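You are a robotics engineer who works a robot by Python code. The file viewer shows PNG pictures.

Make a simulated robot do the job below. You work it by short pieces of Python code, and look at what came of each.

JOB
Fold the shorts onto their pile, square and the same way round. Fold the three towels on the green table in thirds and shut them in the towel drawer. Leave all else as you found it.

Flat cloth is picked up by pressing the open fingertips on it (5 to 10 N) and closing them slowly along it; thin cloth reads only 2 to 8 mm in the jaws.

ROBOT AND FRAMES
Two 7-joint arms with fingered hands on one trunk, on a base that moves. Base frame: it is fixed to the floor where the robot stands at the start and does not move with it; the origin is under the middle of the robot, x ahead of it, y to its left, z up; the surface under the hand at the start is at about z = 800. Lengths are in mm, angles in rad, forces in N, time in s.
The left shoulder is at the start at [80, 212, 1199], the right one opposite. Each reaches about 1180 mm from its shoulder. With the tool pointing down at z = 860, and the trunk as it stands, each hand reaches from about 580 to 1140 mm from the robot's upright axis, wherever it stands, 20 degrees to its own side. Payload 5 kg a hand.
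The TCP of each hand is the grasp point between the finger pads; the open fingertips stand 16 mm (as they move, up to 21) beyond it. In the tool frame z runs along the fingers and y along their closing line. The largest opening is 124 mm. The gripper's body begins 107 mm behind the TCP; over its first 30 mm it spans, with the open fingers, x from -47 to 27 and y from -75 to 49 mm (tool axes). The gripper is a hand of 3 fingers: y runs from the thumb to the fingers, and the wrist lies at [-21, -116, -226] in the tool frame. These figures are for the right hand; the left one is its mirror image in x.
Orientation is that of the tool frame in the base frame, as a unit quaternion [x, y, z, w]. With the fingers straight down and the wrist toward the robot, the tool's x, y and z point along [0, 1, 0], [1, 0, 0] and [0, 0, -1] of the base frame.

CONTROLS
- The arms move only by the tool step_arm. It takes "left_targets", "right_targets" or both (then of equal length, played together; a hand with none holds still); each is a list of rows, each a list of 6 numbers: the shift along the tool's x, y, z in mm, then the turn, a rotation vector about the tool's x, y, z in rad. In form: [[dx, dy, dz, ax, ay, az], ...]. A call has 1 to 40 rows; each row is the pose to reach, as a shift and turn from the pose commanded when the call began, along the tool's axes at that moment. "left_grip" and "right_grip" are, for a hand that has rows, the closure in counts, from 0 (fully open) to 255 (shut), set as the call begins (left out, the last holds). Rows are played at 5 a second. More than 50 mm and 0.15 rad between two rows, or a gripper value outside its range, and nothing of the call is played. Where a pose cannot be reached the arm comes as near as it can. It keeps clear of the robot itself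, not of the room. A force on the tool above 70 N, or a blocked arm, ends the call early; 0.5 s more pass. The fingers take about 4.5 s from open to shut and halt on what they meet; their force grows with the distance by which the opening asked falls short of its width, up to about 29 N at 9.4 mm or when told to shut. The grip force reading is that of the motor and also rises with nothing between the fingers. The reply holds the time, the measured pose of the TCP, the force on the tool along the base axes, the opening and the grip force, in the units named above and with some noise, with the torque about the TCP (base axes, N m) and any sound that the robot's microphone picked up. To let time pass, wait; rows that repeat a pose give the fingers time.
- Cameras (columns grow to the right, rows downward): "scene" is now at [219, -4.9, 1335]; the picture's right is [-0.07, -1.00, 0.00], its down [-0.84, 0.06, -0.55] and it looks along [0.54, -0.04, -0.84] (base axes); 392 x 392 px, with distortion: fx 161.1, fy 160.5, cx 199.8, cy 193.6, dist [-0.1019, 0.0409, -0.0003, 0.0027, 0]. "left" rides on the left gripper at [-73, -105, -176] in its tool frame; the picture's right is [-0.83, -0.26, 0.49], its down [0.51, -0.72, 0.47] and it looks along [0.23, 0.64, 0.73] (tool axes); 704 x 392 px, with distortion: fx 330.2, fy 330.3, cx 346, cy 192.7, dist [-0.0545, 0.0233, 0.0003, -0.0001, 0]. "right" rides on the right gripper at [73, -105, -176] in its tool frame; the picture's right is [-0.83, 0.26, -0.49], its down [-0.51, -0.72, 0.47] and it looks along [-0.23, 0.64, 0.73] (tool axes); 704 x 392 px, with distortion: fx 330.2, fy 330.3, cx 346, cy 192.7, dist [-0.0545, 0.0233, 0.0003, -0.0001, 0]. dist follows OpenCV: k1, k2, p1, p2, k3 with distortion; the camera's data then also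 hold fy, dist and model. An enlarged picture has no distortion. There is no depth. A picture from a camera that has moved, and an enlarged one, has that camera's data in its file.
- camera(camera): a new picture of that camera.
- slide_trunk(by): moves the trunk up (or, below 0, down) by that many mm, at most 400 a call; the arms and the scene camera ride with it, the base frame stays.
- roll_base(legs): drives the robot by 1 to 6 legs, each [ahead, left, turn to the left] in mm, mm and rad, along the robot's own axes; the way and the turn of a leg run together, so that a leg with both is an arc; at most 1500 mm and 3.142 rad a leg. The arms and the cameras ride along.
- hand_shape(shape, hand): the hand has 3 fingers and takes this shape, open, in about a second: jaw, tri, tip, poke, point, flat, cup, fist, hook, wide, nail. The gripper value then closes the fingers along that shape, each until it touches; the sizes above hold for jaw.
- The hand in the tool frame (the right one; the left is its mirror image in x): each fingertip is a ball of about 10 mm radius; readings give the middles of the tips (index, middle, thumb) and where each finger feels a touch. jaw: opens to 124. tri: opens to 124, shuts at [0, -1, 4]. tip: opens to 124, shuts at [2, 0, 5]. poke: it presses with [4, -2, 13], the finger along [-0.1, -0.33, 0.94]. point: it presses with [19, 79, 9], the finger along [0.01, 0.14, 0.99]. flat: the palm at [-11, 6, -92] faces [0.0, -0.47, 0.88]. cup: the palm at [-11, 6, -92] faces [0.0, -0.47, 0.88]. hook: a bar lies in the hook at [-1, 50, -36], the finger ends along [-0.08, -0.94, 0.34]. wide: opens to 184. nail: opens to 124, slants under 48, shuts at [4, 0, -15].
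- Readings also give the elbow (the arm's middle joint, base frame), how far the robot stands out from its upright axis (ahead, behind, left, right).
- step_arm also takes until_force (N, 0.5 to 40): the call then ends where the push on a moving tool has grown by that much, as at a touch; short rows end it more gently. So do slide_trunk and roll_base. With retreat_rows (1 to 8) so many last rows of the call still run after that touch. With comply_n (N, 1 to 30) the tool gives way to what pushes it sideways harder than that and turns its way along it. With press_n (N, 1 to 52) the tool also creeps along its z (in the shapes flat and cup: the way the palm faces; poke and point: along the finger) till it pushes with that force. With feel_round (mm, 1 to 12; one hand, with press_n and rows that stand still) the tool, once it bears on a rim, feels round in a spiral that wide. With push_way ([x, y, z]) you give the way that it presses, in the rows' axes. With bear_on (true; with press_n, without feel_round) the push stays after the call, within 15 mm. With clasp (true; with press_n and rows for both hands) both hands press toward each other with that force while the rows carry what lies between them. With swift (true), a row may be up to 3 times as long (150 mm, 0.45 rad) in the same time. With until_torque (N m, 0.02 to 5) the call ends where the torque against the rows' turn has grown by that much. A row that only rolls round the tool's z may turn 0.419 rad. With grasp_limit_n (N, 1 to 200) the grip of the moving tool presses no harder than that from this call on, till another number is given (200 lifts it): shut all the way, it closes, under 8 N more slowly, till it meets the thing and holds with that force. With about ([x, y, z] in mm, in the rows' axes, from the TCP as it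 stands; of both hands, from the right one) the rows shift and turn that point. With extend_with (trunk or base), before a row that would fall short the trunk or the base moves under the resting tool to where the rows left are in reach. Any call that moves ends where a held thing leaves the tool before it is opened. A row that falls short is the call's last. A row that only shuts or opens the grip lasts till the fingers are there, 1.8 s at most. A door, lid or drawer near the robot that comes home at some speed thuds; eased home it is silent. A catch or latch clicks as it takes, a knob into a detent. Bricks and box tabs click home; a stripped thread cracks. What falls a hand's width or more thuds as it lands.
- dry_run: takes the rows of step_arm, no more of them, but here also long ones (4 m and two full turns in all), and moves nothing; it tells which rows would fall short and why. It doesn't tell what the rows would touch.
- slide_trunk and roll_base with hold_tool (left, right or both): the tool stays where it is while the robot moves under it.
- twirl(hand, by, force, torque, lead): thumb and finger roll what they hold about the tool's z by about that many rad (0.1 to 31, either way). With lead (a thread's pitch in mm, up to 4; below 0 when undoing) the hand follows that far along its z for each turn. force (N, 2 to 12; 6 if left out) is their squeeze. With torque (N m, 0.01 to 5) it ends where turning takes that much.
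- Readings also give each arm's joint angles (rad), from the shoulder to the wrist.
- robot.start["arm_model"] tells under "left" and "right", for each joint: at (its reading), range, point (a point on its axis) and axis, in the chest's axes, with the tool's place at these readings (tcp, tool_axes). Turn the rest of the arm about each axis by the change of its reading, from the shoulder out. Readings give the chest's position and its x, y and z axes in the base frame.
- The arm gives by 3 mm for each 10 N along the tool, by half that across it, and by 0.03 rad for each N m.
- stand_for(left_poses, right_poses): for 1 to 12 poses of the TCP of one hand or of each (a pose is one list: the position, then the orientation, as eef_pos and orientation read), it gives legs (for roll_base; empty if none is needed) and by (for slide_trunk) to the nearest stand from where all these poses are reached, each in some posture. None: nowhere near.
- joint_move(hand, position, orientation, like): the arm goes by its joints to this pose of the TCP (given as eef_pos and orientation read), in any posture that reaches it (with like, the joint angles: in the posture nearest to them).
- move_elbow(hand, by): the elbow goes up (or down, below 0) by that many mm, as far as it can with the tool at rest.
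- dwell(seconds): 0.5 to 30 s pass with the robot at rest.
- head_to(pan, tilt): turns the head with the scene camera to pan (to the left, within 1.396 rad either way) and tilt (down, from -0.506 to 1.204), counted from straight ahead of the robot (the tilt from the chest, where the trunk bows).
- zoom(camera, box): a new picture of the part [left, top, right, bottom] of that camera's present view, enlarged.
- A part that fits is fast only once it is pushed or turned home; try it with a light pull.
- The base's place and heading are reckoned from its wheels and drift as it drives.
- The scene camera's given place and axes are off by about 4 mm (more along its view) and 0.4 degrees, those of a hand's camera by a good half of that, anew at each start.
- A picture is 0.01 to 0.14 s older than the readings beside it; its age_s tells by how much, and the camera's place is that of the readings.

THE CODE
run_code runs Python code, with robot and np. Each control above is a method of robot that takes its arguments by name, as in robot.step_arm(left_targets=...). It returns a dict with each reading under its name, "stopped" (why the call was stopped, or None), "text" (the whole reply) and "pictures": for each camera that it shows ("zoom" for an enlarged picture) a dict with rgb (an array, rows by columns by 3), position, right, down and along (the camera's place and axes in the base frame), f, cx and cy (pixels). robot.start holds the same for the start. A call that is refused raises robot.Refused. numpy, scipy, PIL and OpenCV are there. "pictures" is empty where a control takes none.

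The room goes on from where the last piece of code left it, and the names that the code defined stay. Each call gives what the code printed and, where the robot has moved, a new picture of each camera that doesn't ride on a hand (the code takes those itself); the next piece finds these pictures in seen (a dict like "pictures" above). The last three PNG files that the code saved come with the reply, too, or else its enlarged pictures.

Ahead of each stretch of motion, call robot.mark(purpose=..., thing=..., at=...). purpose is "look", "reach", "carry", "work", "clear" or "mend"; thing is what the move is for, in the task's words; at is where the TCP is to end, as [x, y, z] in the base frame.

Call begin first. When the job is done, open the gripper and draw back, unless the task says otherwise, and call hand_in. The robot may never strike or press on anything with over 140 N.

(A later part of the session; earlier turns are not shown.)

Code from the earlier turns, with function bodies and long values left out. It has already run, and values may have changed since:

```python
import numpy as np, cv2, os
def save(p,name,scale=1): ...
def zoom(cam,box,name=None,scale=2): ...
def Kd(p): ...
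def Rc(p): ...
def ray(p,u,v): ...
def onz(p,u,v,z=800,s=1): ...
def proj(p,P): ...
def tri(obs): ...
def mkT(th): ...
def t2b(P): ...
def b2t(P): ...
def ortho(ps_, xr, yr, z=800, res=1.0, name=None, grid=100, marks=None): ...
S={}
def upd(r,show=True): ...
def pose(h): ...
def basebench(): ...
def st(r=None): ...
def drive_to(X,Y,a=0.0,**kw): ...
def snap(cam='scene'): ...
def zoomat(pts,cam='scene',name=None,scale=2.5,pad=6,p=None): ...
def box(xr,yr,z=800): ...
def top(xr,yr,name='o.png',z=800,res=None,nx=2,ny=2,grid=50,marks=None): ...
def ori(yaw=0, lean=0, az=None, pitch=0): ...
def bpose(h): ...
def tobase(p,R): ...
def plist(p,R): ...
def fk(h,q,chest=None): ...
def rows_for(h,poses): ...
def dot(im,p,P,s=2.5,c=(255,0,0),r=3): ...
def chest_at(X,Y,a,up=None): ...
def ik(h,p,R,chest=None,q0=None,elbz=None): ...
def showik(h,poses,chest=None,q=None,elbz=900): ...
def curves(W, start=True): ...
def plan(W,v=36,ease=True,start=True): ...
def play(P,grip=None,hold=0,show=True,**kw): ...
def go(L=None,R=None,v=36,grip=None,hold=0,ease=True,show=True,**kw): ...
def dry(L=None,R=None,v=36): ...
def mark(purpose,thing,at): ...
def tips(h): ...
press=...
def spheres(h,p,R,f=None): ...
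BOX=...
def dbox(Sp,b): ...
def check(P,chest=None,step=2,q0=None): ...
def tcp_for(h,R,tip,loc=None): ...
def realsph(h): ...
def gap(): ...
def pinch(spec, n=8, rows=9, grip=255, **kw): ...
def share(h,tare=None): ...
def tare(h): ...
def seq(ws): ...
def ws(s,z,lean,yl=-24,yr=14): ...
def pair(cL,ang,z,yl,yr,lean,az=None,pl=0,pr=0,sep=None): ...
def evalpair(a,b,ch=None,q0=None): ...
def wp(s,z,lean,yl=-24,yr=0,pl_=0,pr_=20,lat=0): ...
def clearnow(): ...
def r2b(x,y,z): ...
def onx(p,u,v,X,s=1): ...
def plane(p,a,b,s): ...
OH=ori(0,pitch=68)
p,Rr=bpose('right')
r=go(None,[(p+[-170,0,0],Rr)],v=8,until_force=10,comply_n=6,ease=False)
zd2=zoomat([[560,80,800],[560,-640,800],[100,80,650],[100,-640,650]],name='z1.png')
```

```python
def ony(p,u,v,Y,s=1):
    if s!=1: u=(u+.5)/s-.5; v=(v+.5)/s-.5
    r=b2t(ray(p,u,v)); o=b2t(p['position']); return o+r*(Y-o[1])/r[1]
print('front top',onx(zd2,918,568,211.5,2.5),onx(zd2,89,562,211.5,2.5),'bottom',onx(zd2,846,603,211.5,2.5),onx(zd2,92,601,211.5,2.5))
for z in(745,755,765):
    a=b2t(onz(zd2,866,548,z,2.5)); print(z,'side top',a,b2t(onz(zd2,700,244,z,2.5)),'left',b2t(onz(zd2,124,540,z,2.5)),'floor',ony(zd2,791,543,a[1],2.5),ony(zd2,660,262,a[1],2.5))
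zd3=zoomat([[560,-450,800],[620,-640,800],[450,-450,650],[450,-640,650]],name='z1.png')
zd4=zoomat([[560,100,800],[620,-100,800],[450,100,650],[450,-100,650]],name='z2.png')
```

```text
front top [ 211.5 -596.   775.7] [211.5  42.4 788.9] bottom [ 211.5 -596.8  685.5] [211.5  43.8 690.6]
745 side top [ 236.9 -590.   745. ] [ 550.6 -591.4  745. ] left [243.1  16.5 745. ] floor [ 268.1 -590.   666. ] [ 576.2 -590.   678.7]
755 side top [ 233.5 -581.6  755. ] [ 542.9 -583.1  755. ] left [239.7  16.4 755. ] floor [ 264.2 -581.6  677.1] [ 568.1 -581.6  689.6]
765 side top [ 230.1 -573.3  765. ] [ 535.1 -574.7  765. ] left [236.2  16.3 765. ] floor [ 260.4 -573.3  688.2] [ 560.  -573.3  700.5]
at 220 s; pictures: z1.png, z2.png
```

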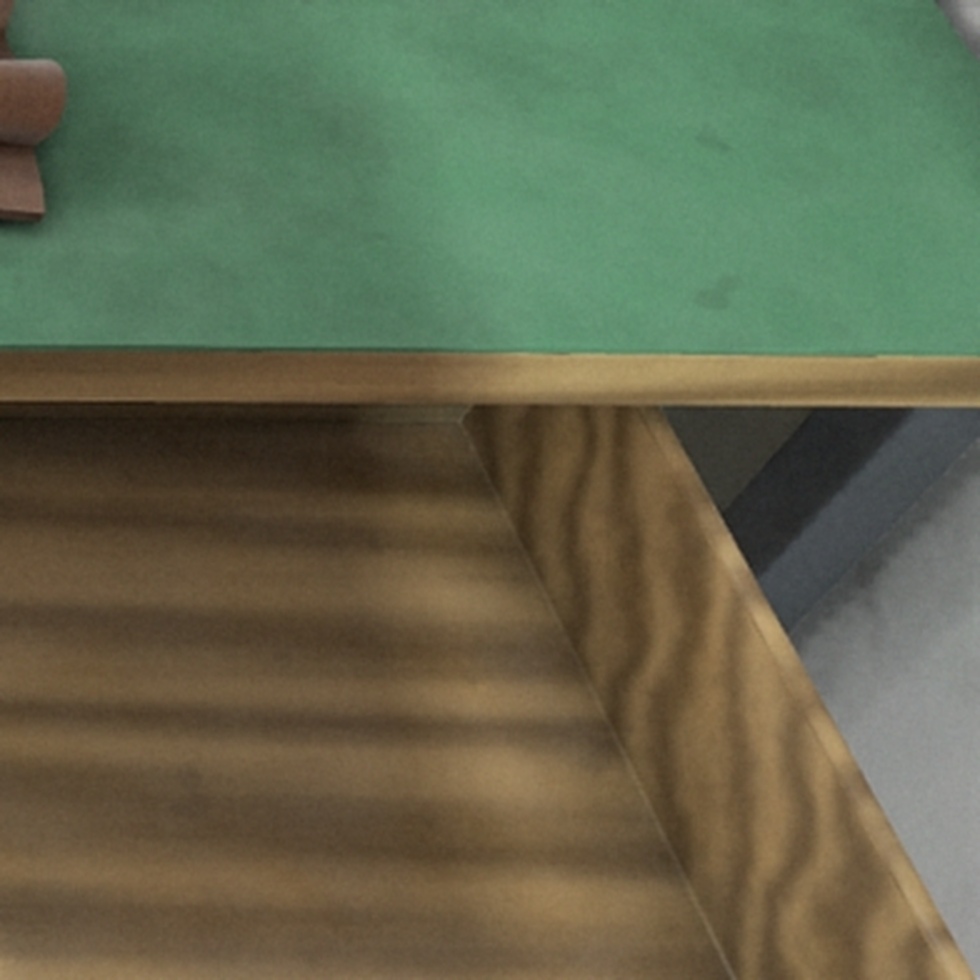

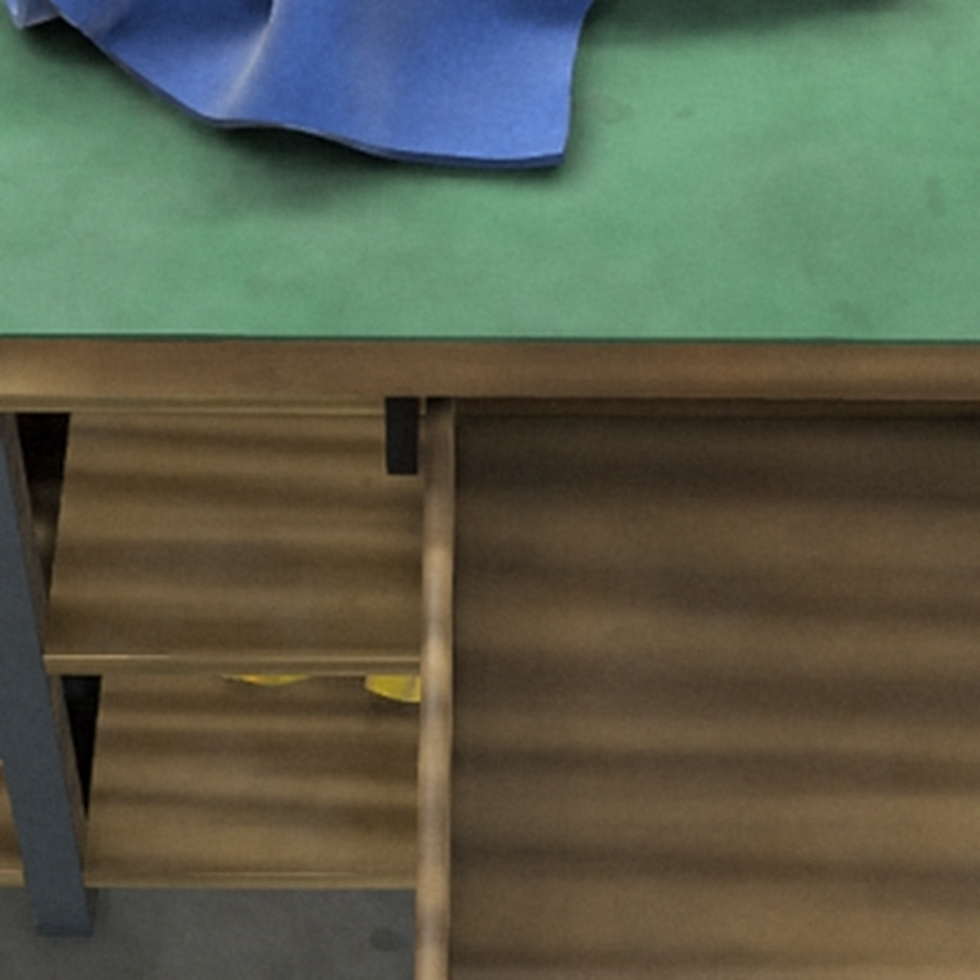

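```python
BOX['drawerfront']=([205,-600,680],[237,45,785]); BOX['handle']=([163,-360,705],[212,-205,725])
BOX['drawerL']=([230,14,680],[540,30,768]); BOX['drawerR']=([230,-588,680],[540,-572,768]); BOX['drawerfloor']=([230,-588,670],[590,30,693])
p,Rr=bpose('right')
mark('clear','towel drawer',p+[-45,0,0])
play(dict(right=[(p,Rr)]*5),grip=170,show=False)
go(None,[(p+[-42,0,10],Rr)],v=25,show=False)
R=[([135,-290,800],ori(0,pitch=62)),([260,-240,880],ori(5,pitch=45)),([490,-70,900],ori(10,pitch=15))]
L=[([510,320,975],ori(-18,pitch=14)),([545,280,950],ori(-28,pitch=12)),([590,235,915],ori(-40,pitch=8))]
P=plan(dict(left=L,right=R)); check(P)
if dry(L,R):
    mark('reach','blue towel',[600,5,830])
    play(P,grip=175,show=False)
    drive_to(-110,-5,0.0)
    pl=snap('left'); save(pl,'l.png',1.5); pr=snap('right'); save(pr,'r.png',1.5)
    zb=zoomat(box((590,820),(-140,190),815),name='z2.png')
```

```text
left ik err 0.0 margin 0.44 end elbow [ 109.8  566.3 1083.7]
right ik err 0.1 margin 0.08 end elbow [ -33.9 -184.   837.5]
   ('right', 'drawerfront') (53, 'row', 0, 'sph', 1)
   ('right', 'handle') (21, 'row', 0, 'sph', 0)
   arms apart 249
dry 16 rows: every row is in reach
leg [ 78.2 -11. ] -0.001
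  > stops so far: 1
L [666.9 220.4 916.5] z [0.1, -0.09, -0.99] y [0.76, -0.64, 0.14] F [0.1 0.  0.3] w 37.2 gf 0.0 elb [ 188.8  553.4 1085.1]
R [564.6 -83.4 900.4] z [0.26, 0.04, -0.97] y [0.95, 0.17, 0.26] F [-0.3  0.9  1.1] w 37.5 gf 0.0 elb [  68.5 -308.2  854.2]
t 229.0 base [-113.648, -0.473, -0.005] trunk [-494.0, 69.0]
at 229 s; pictures: scene, l.png, r.png, z2.png
```

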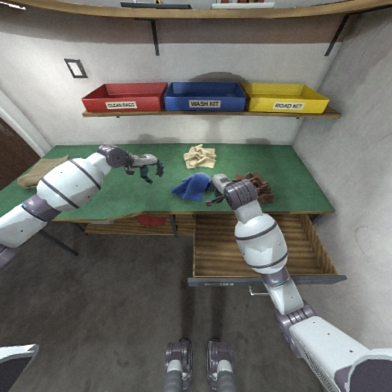

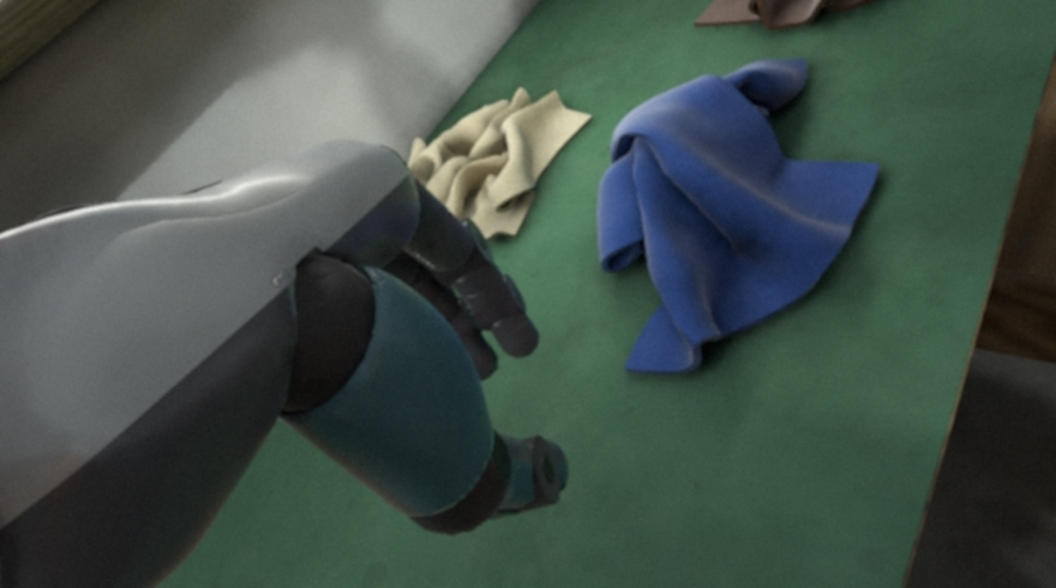

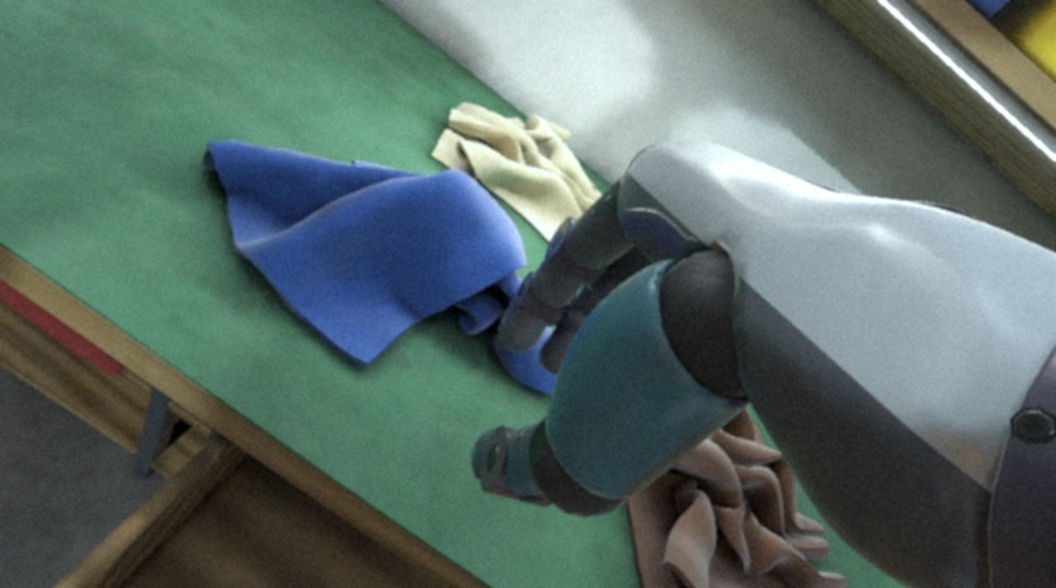

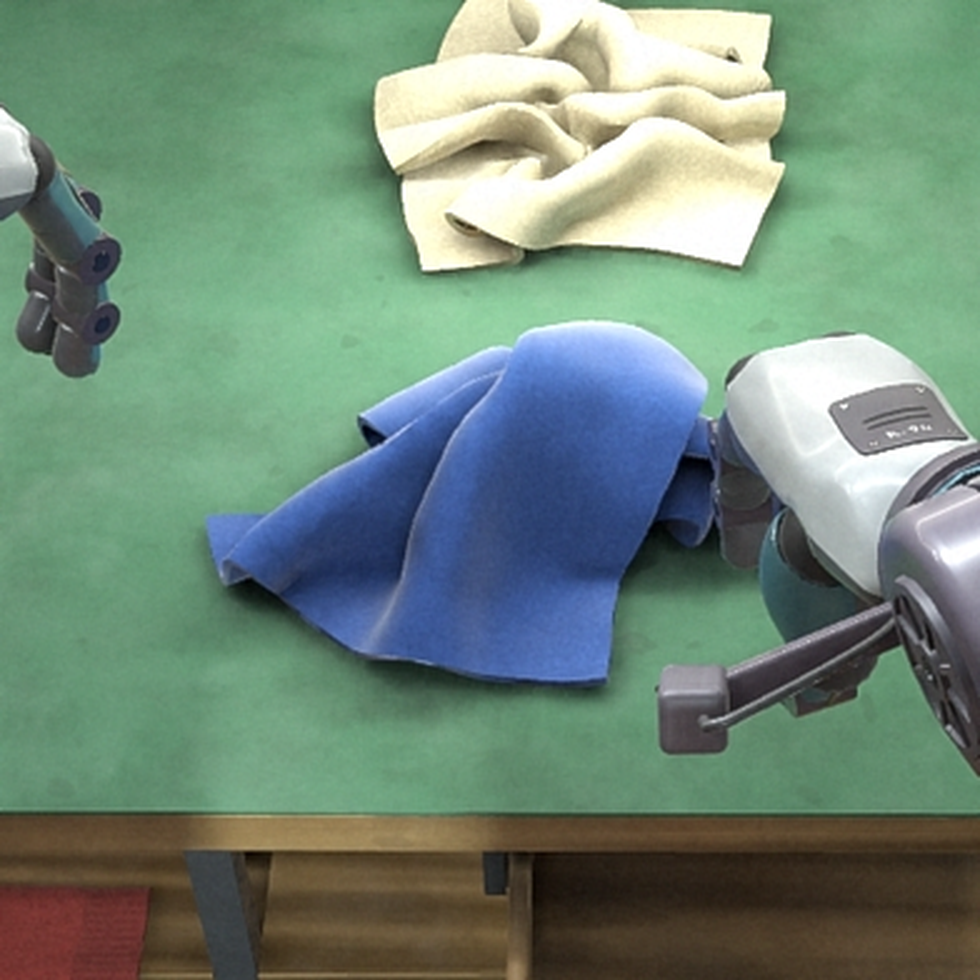

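```python
for nm,o in dict(c1=[(zb,607,680,2.5),(pl,879,164,1.5),(pr,366,365,1.5)],c2=[(zb,206,516,2.5),(pl,626,369,1.5)],ridge=[(zb,226,562,2.5),(pl,700,343,1.5)]).items():
    X,e=tri(o); print(nm,b2t(X),e)
print(b2t(onz(pr,366,365,806,1.5)),b2t(onz(pr,310,325,806,1.5)),b2t(onz(pr,410,328,806,1.5)),b2t(onz(pl,626,369,806,1.5)),b2t(onz(zb,607,680,806,2.5)))
```

```text
c1 [596.7 -18.2 814.5] [3.2, 0.9, 2.3]
c2 [692.6 158.6 808.9] [1.0, 1.0]
ridge [640.9 140.2 836.1] [1.6, 1.6]
[606.8 -17.8 806. ] [606.4  22.3 806. ] [654.2 -24.1 806. ] [695.6 157.  806. ] [599.5 -17.6 806. ]
at 229 s; pictures: none, as the robot has not moved
```

```python
OR=ori(5,pitch=3.5)
mark('reach','blue towel',[612,9,820])
go(None,[([603,0,860],ori(6,pitch=6)),([612,9,840],OR)],v=24,grip=203,show=False)
tR=tare('right')
go(None,[([612,9,826],OR)],v=12,show=False)
r=press(['right'],7,6); share('right',tR); print(tips('right'))
save(snap('right'),'r.png',1.5); save(snap('left'),'l.png',1.5)
```

```text
> right joints allow a turn about the tool's z of: [1.745, -3.84]
  > stops so far: 1
L [667.5 220.  915.3] z [0.1, -0.09, -0.99] y [0.76, -0.64, 0.14] F [-0.4 -0.1  0.1] w 37.2 gf 0.0 elb [ 189.8  553.2 1084. ]
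R [612.1   8.9 821.3] z [0.06, 0.01, -1.0] y [0.99, 0.09, 0.06] F [0.2 1.8 7.1] w 27.3 gf 0.1 elb [ 167.  -294.7  891.1]
t 233.1 base [-113.424, -0.465, -0.005] trunk [-494.0, 69.0]
right N 6.3 fingers 1.7 thumb 4.6 Fy 0.6
[[633.3  20.8 819. ]
 [635.7  -5.7 816.6]
 [589.    7.3 816.6]]
at 233 s; pictures: scene, r.png, l.png
```

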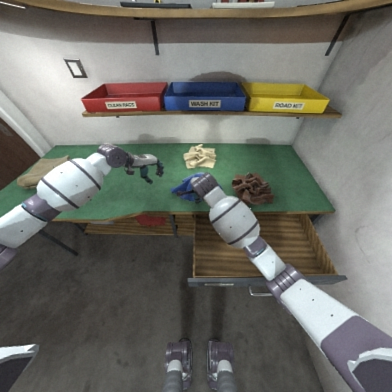

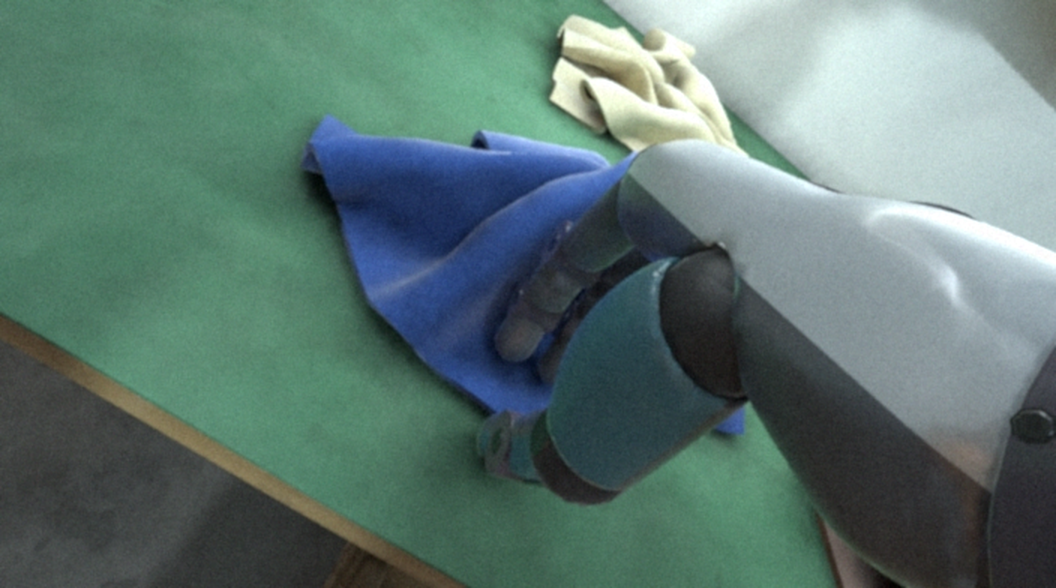

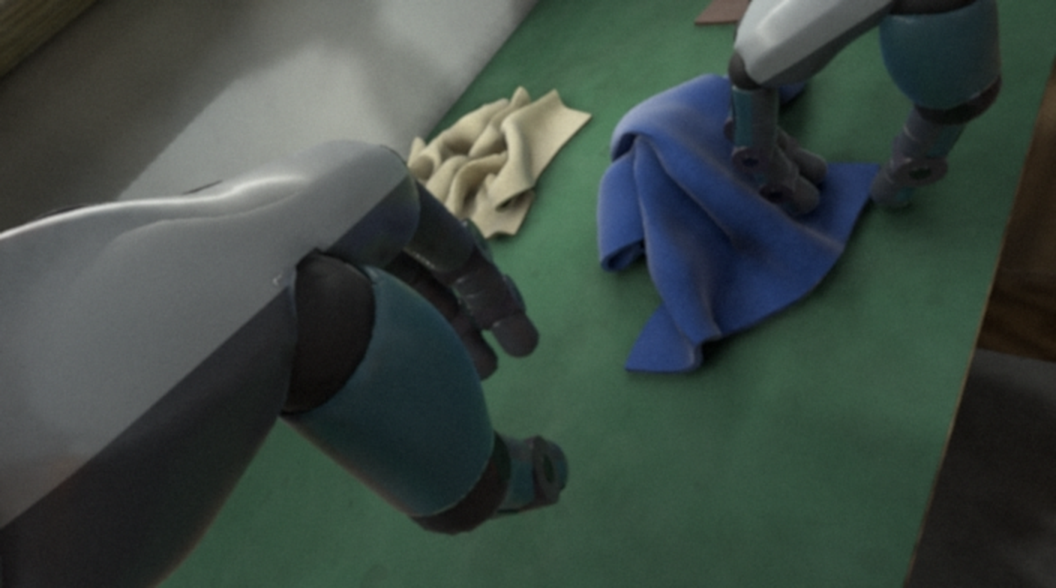

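```python
r=pinch(dict(right=(11,4)),7,7)
print(S['right_fingertips'])
zoom('left',[440,50,660,172],'l.png',1.5)
p,Rr=bpose('right')
go(None,[(p+[0,0,45],ori(5,pitch=10))],v=14)
print(S['right_fingertips'])
zoom('left',[400,20,704,280],'l2.png',1.5); save(snap('right'),'r.png',1.5)
```

```text
> right joints allow a turn about the tool's z of: [1.745, -4.014]
  > stops so far: 1
L [667.5 219.9 915.8] z [0.1, -0.09, -0.99] y [0.76, -0.64, 0.14] F [ 0.1 -0.4  0.3] w 37.2 gf 0.0 elb [ 189.8  553.2 1084. ]
R [623.1   9.2 823.5] z [0.13, 0.01, -0.99] y [0.99, 0.09, 0.13] F [-1.2  0.3  7.6] w 0.0 gf 29.2 elb [ 162.7 -296.3  889. ]
t 235.0 base [-113.466, -0.556, -0.005] trunk [-494.0, 69.0]
[[7.4, 1.9, 3.5], [-13.8, 4.3, 4.6], [0.2, -9.3, 2.8]]
  > right joints allow a turn about the tool's z of: [1.745, -4.014]
  > stops so far: 1
L [668.  220.  915.5] z [0.1, -0.09, -0.99] y [0.76, -0.64, 0.14] F [-0.1 -0.2  0.3] w 37.2 gf 0.0 elb [ 189.8  553.2 1084. ]
R [623.6   9.1 865.9] z [0.17, 0.03, -0.99] y [0.98, 0.08, 0.17] F [0.2 1.2 1.1] w 0.0 gf 29.0 elb [ 169.  -297.   892.8]
t 236.8 base [-113.424, -0.465, -0.005] trunk [-494.0, 69.0]
[[4.1, 4.5, 4.0], [-14.2, 1.9, 3.6], [-2.8, -7.2, 3.5]]
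at 237 s; pictures: scene, l.png, l2.png, r.png
```

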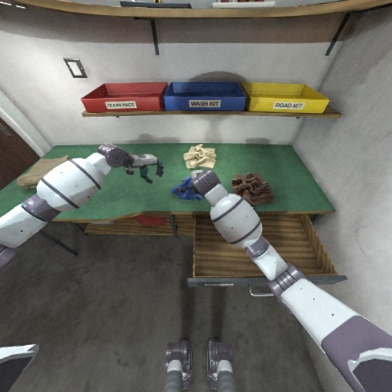

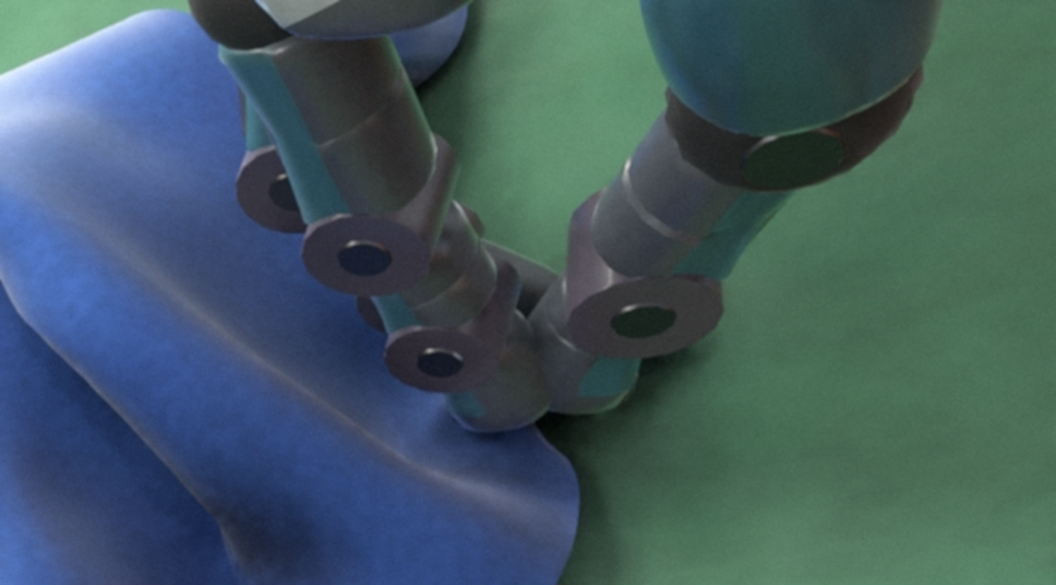

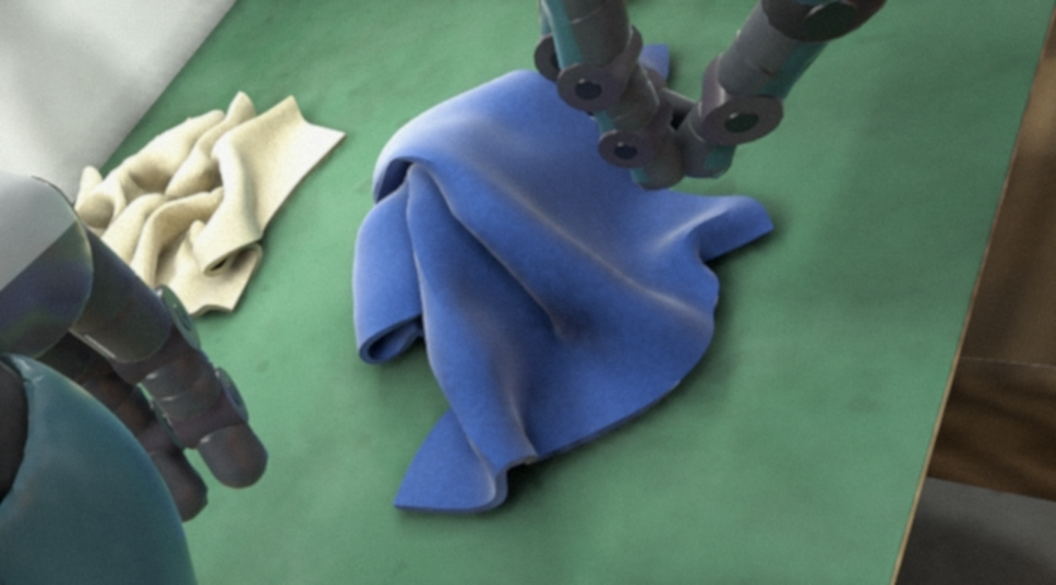

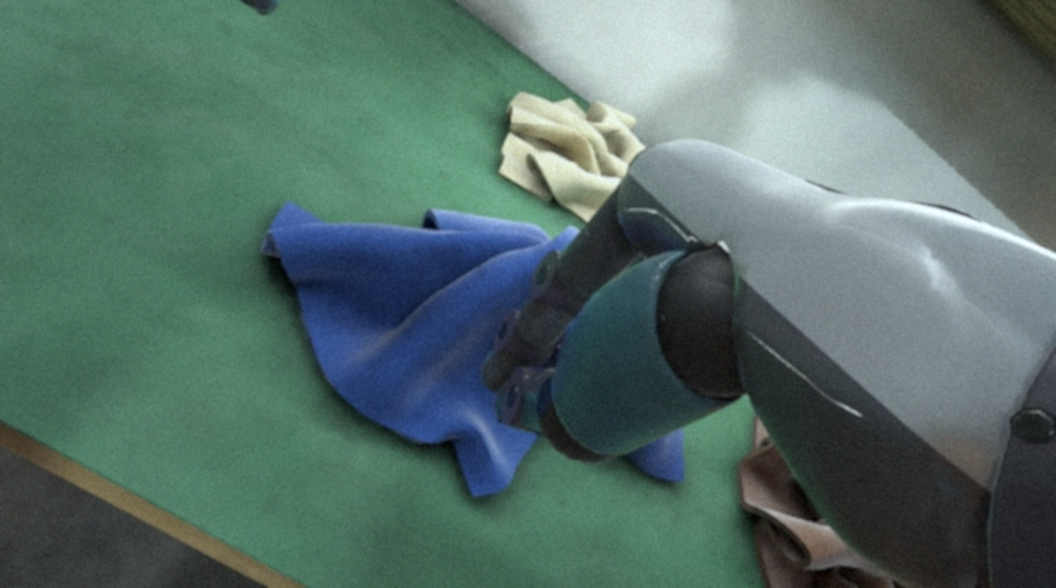

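```python
pl=snap('left'); pr=snap('right')
ortho([pl],(560,800),(-80,200),z=807,res=0.35,name='o.png',grid=25);
ortho([pr],(560,800),(-80,200),z=807,res=0.35,name='o2.png',grid=25);
```

```text
at 239 s; pictures: o.png, o2.png
```

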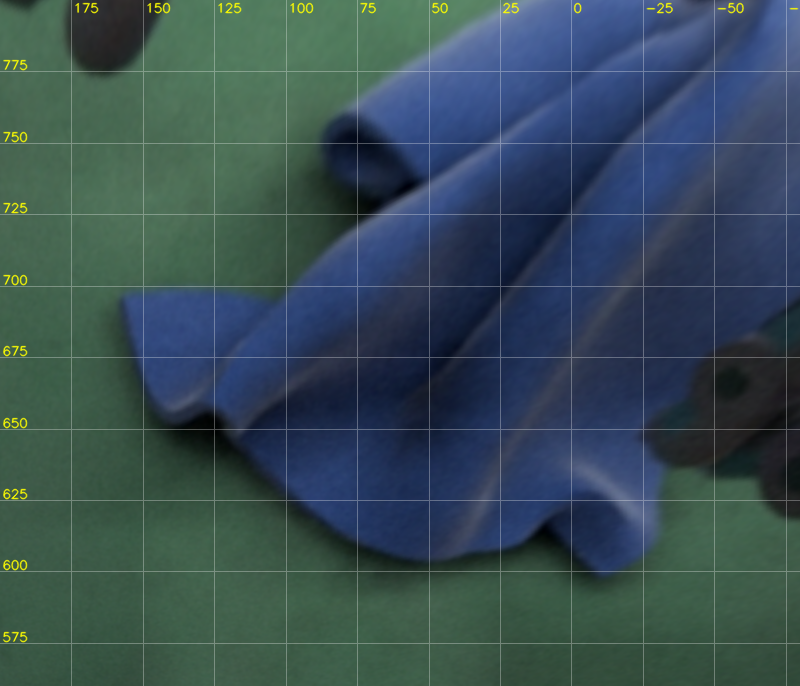

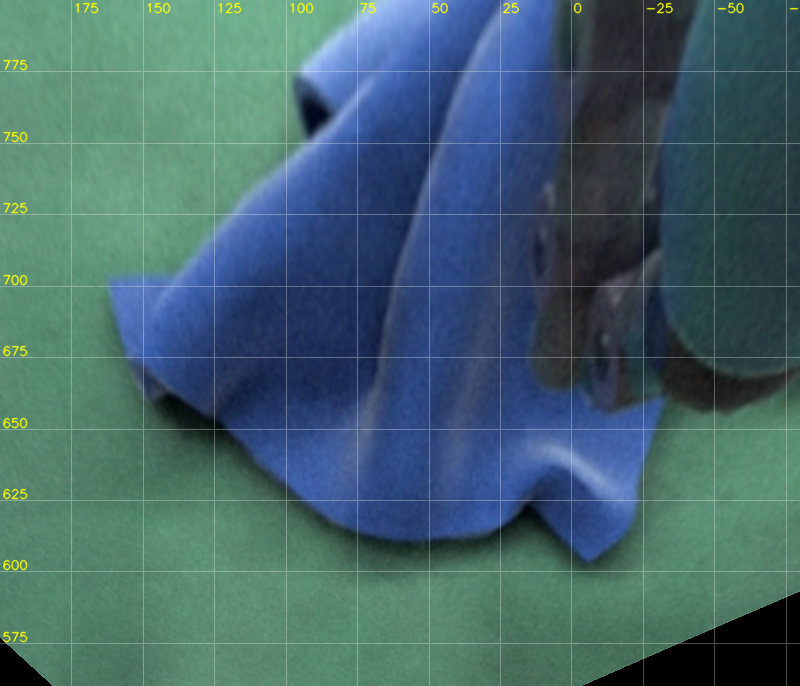

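```python
OR=ori(8,pitch=1.5)
mark('mend','blue towel',[624,0,820])
go(None,[([624,0,852],OR)],v=3,grip=162,hold=3,show=False)
tR=tare('right')
go(None,[([624,0,826],OR)],v=12,show=False)
r=press(['right'],8,6); share('right',tR); print(tips('right'))
r=pinch(dict(right=(9,0.5)),8,6,grip=205); share('right',tR); print(tips('right'))
zoom('left',[440,50,660,172],'l.png',1.5);
```

```text
> right joints allow a turn about the tool's z of: [1.745, -3.665]
  > stops so far: 1
L [667.6 219.9 915.3] z [0.1, -0.09, -0.99] y [0.76, -0.64, 0.14] F [-0.1  0.   0.2] w 37.2 gf 0.1 elb [ 189.8  553.2 1085. ]
R [625.2  -0.4 821.1] z [0.03, 0.0, -1.0] y [0.99, 0.14, 0.03] F [0.7 0.4 7.4] w 44.6 gf 0.0 elb [ 178.5 -300.3  899.9]
t 246.4 base [-113.424, -0.465, -0.005] trunk [-494.0, 69.0]
right N 6.1 fingers 5.8 thumb 0.2 Fy 0.7
[[655.   13.7 816.7]
 [659.3 -10.8 817. ]
 [591.9  -5.1 816.4]]
  > right joints allow a turn about the tool's z of: [1.745, -3.665]
  > stops so far: 1
L [667.7 219.8 915.8] z [0.1, -0.09, -0.99] y [0.76, -0.64, 0.14] F [ 0.  -0.2  0.3] w 37.2 gf 0.1 elb [ 189.8  553.2 1085. ]
R [633.6   1.3 819.8] z [0.04, 0.0, -1.0] y [0.99, 0.14, 0.04] F [0.4 1.1 7.1] w 19.8 gf 2.7 elb [ 183.4 -297.   901. ]
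t 248.1 base [-113.466, -0.556, -0.005] trunk [-494.0, 69.0]
right N 5.8 fingers 8.3 thumb -2.5 Fy 0.5
[[645.1  10.3 816.2]
 [655.4 -11.9 817.1]
 [618.3  -0.7 817.2]]
at 248 s; pictures: scene, l.png
```

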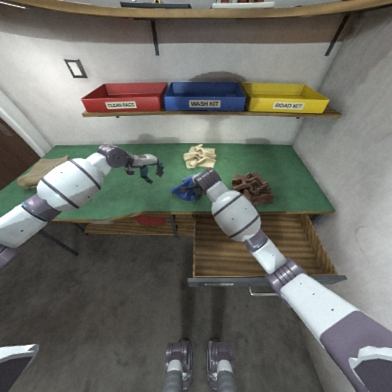

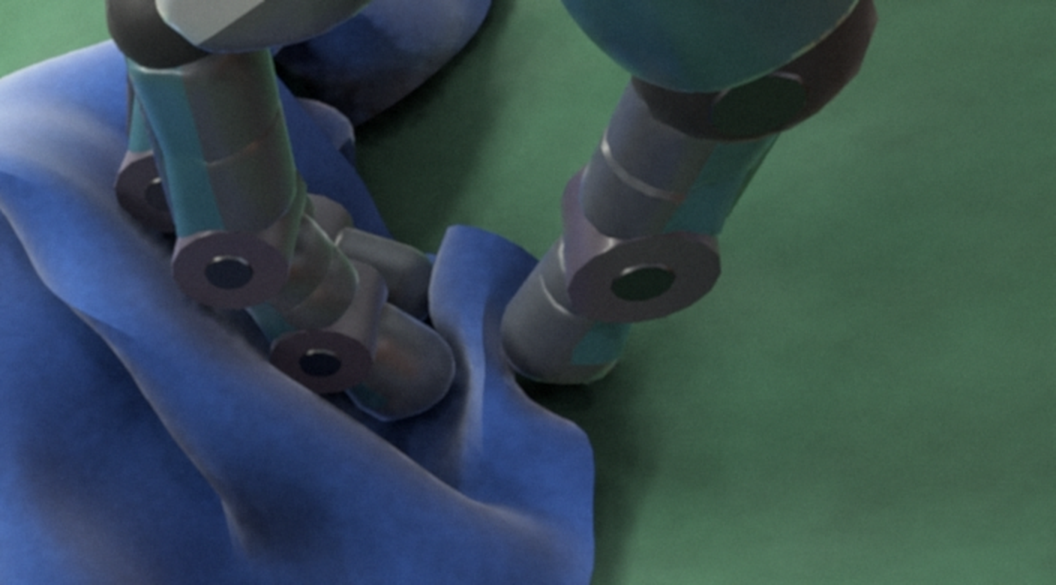

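```python
r=pinch(dict(right=(8,1)),7,6,grip=255); print(S['right_fingertips'])
zoom('left',[440,50,660,172],'l.png',1.5);
p,Rr=bpose('right')
mark('carry','blue towel',p+[-30,-50,50])
go(None,[(p+[-4,-4,30],ori(8,pitch=5)),(p+[-30,-45,45],ori(8,pitch=8))],v=14)
print(S['right_fingertips'])
pl=snap('left'); save(pl,'l2.png',1.5); ortho([pl],(560,800),(-80,200),z=807,res=0.35,name='o.png',grid=25);
```

```text
> right joints allow a turn about the tool's z of: [1.745, -3.665]
  > stops so far: 1
L [667.1 220.1 915.9] z [0.1, -0.09, -0.99] y [0.76, -0.64, 0.14] F [-0.1 -0.4  0.5] w 37.2 gf 0.0 elb [ 189.8  553.2 1085. ]
R [639.8   2.8 819.5] z [0.05, 0.0, -1.0] y [0.99, 0.14, 0.05] F [-3.8  2.   7.4] w 11.2 gf 29.1 elb [ 185.2 -295.5  902. ]
t 249.9 base [-113.424, -0.465, -0.005] trunk [-494.0, 69.0]
[[8.8, 11.0, 3.9], [-15.7, 13.0, 3.3], [1.2, -9.8, 1.1]]
  > right joints allow a turn about the tool's z of: [1.745, -4.014]
  > stops so far: 1
L [668.4 219.9 915.6] z [0.1, -0.09, -0.99] y [0.76, -0.64, 0.14] F [-0.1 -0.4  0.4] w 37.2 gf 0.0 elb [ 189.8  553.2 1085. ]
R [611.  -42.7 862.6] z [0.13, 0.02, -0.99] y [0.98, 0.14, 0.13] F [0.3 1.3 1.1] w 2.5 gf 28.7 elb [ 154.1 -339.6  895.9]
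t 252.1 base [-113.424, -0.465, -0.005] trunk [-494.0, 69.0]
[[16.1, 7.7, 5.7], [-15.1, 7.8, 2.5], [3.1, -7.2, 2.2]]
at 252 s; pictures: scene, l.png, l2.png, o.png
```

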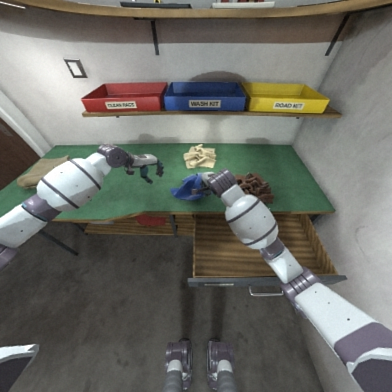

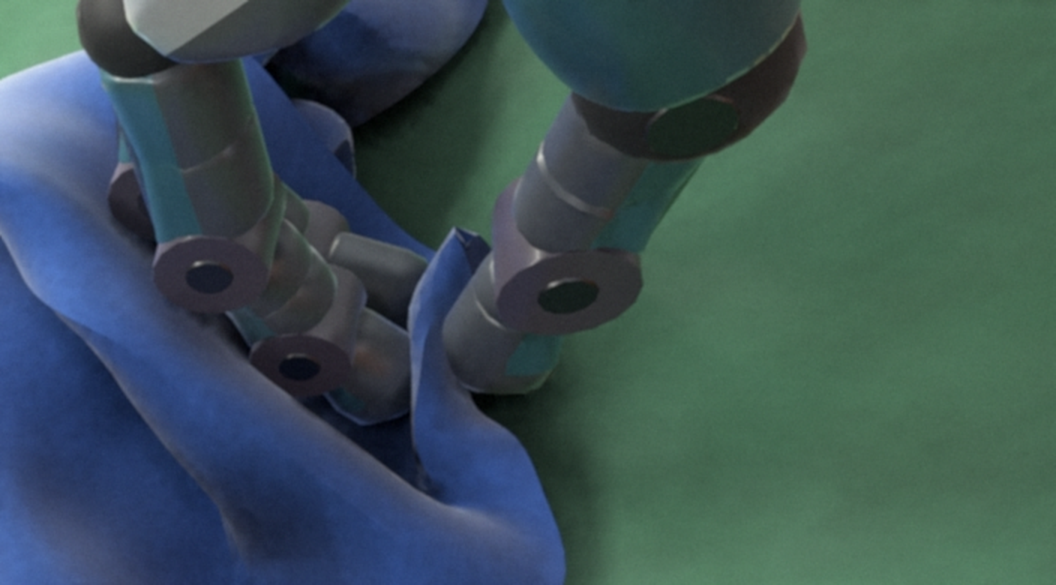

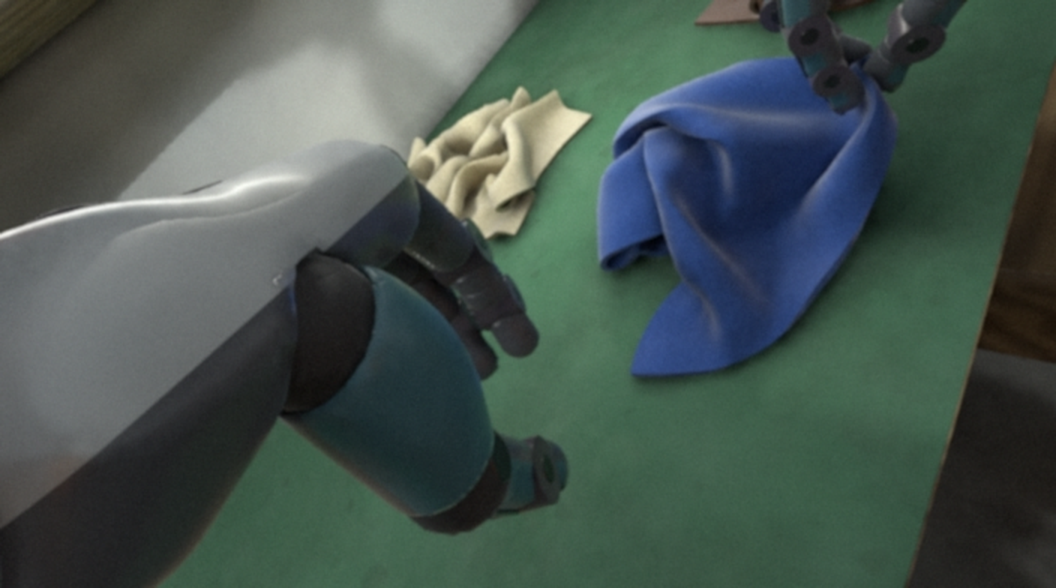

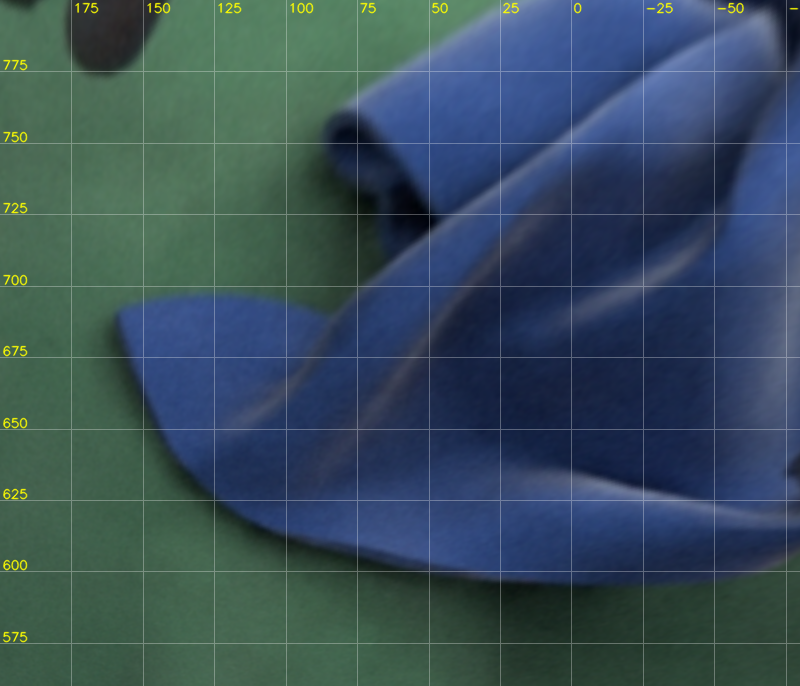

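```python
def edgepinch(spec,n=8,look=None):
    # spec {hand:(tcp xy, R, sign)}; hands hover above; sign +1: thumb is the outer tip, -1: fingers are
    T={h:tare(h) for h in spec}
    play(plan({h:[(np.array([*s[0],826.5]),s[1])] for h,s in spec.items()},v=12),show=False)
    press(list(spec),n,6)
    for h in spec: share(h,T[h]); print(tips(h).ravel())
    w={h:S[h+'_gripper_width'] for h in spec}
    pinch({h:(s[2]*0.38*(w[h]-22),0.5*s[2]) for h,s in spec.items()},n,6,grip=205)
    pinch({h:(s[2]*8,1.0*s[2]) for h,s in spec.items()},n-1,6,grip=255)
    for h in spec: print(S[h+'_fingertips'])
OL=ori(-70,pitch=2.0)
L=[([670,150,875],ori(-62,pitch=4)),([670,130,848],OL)]
P=plan(dict(left=L),v=26); check(P)
mark('reach','blue towel',[670,130,820])
play(P,grip=160); print(tips('left'),gap())
pl=snap('left'); ortho([pl],(600,760),(40,220),z=806,res=0.25,name='o.png',grid=25,marks=tips('left'));
```

```text
left ik err 0.0 margin 0.85 end elbow [ 260.4  468.4 1060.9]
   ('left', 'table') (50, 'row', 7, 'sph', 11)
  > left joints allow a turn about the tool's z of: [2.443, -2.443]
  > stops so far: 1
L [669.2 130.1 847.8] z [0.01, -0.03, -1.0] y [0.34, -0.94, 0.03] F [-0.1 -0.3  0.3] w 44.0 gf 0.0 elb [ 261.2  468.9 1061. ]
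R [611.4 -42.4 862.5] z [0.13, 0.02, -0.99] y [0.98, 0.14, 0.13] F [0.1 1.4 1.2] w 2.5 gf 29.2 elb [ 154.1 -339.6  895.9]
t 254.1 base [-113.424, -0.465, -0.005] trunk [-494.0, 69.0]
[[673.4  96.1 843.7]
 [694.  103.5 843.9]
 [658.1 161.9 842.4]] (95, (np.int64(6), np.int64(6)))
at 254 s; pictures: scene, o.png
```

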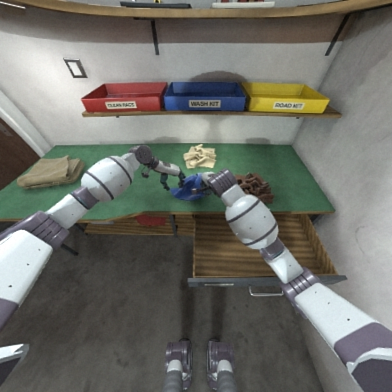

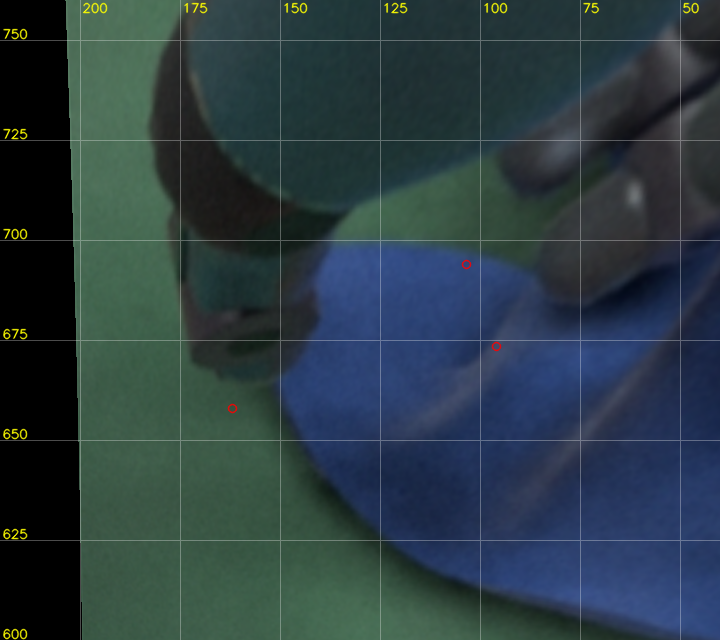

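```python
OL=ori(-77,pitch=2.0)
mark('work','blue towel',[673,115,820])
edgepinch(dict(left=((670,132),OL,1)))
p,Rr=bpose('left'); pR,RR=bpose('right')
mark('carry','blue towel',[620,120,900])
go([(p+[0,0,30],ori(-70,pitch=5)),([640,140,900],ori(-30,pitch=10))],[(pR+[0,0,10],RR),([620,-70,900],ori(8,pitch=10))],v=20)
print(S['left_fingertips'])
zoomat(box((560,820),(-160,200),815)+[[620,0,930]],name='z1.png'); save(snap('left'),'l.png',1.5); save(snap('right'),'r.png',1.5)
```

```text
> left joints allow a turn about the tool's z of: [2.269, -2.618]
  > stops so far: 1
L [670.3 131.4 824.1] z [0.01, -0.04, -1.0] y [0.23, -0.97, 0.04] F [-0.6  0.3  7.1] w 44.6 gf 0.1 elb [ 265.6  455.  1054. ]
R [610.7 -42.6 862.6] z [0.13, 0.02, -0.99] y [0.98, 0.14, 0.13] F [0.  1.3 1.3] w 2.5 gf 28.8 elb [ 154.1 -339.6  895.9]
t 256.9 base [-113.466, -0.556, -0.005] trunk [-494.0, 69.0]
left N 6.8 fingers 8.4 thumb -1.5 Fy -0.4
[670.   98.8 820.9 691.8 102.2 820.6 663.  164.3 818.3]
  > left joints allow a turn about the tool's z of: [2.269, -2.618]
  > stops so far: 1
L [672.  122.  822.8] z [0.01, -0.05, -1.0] y [0.23, -0.97, 0.05] F [ 0.3 -0.8  7.2] w 17.4 gf 2.3 elb [ 268.6  449.  1050.9]
R [610.7 -42.5 862.9] z [0.13, 0.02, -0.99] y [0.98, 0.14, 0.13] F [0.2 1.3 1.1] w 2.5 gf 29.1 elb [ 154.1 -339.6  895.9]
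t 258.6 base [-113.424, -0.465, -0.005] trunk [-494.0, 69.0]
  > left joints allow a turn about the tool's z of: [2.269, -2.618]
  > stops so far: 1
L [673.1 116.6 823.2] z [0.01, -0.06, -1.0] y [0.23, -0.97, 0.06] F [-3.2  2.7  5.5] w 5.9 gf 29.1 elb [ 269.3  445.4 1050.1]
R [610.6 -42.4 863.1] z [0.13, 0.02, -0.99] y [0.98, 0.14, 0.13] F [-0.   1.4  1.4] w 2.5 gf 29.0 elb [ 154.1 -339.6  895.9]
t 260.4 base [-113.466, -0.556, -0.005] trunk [-494.0, 69.0]
[[-6.8, 12.7, 3.5], [15.8, 6.1, 2.1], [1.4, -5.8, -0.1]]
STOPPED: stopped in row 6 (left hand): the held thing left the tool; the commanded pose is now the measured one
  > left joints allow a turn about the tool's z of: [2.618, -2.269]
  > right joints allow a turn about the tool's z of: [1.745, -4.014]
  > stops so far: 1
  > stopped in row 6 (left hand): the held thing left the tool; the commanded pose is now the measured one
L [672.2 117.1 867.8] z [0.06, -0.1, -0.99] y [0.48, -0.87, 0.11] F [-0.2 -0.2  0.8] w 0.0 gf 0.0 elb [ 244.6  478.6 1052.1]
R [611.3 -43.5 881.7] z [0.14, 0.02, -0.99] y [0.98, 0.14, 0.14] F [-0.1  1.4  1.1] w 2.5 gf 28.4 elb [ 159.4 -339.8  899. ]
t 261.6 base [-113.466, -0.556, -0.005] trunk [-494.0, 69.0]
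[[-9.8, 10.2, 4.6], [16.4, 7.7, 4.6], [2.1, -6.0, 2.5]]
at 262 s; pictures: scene, z1.png, l.png, r.png
```

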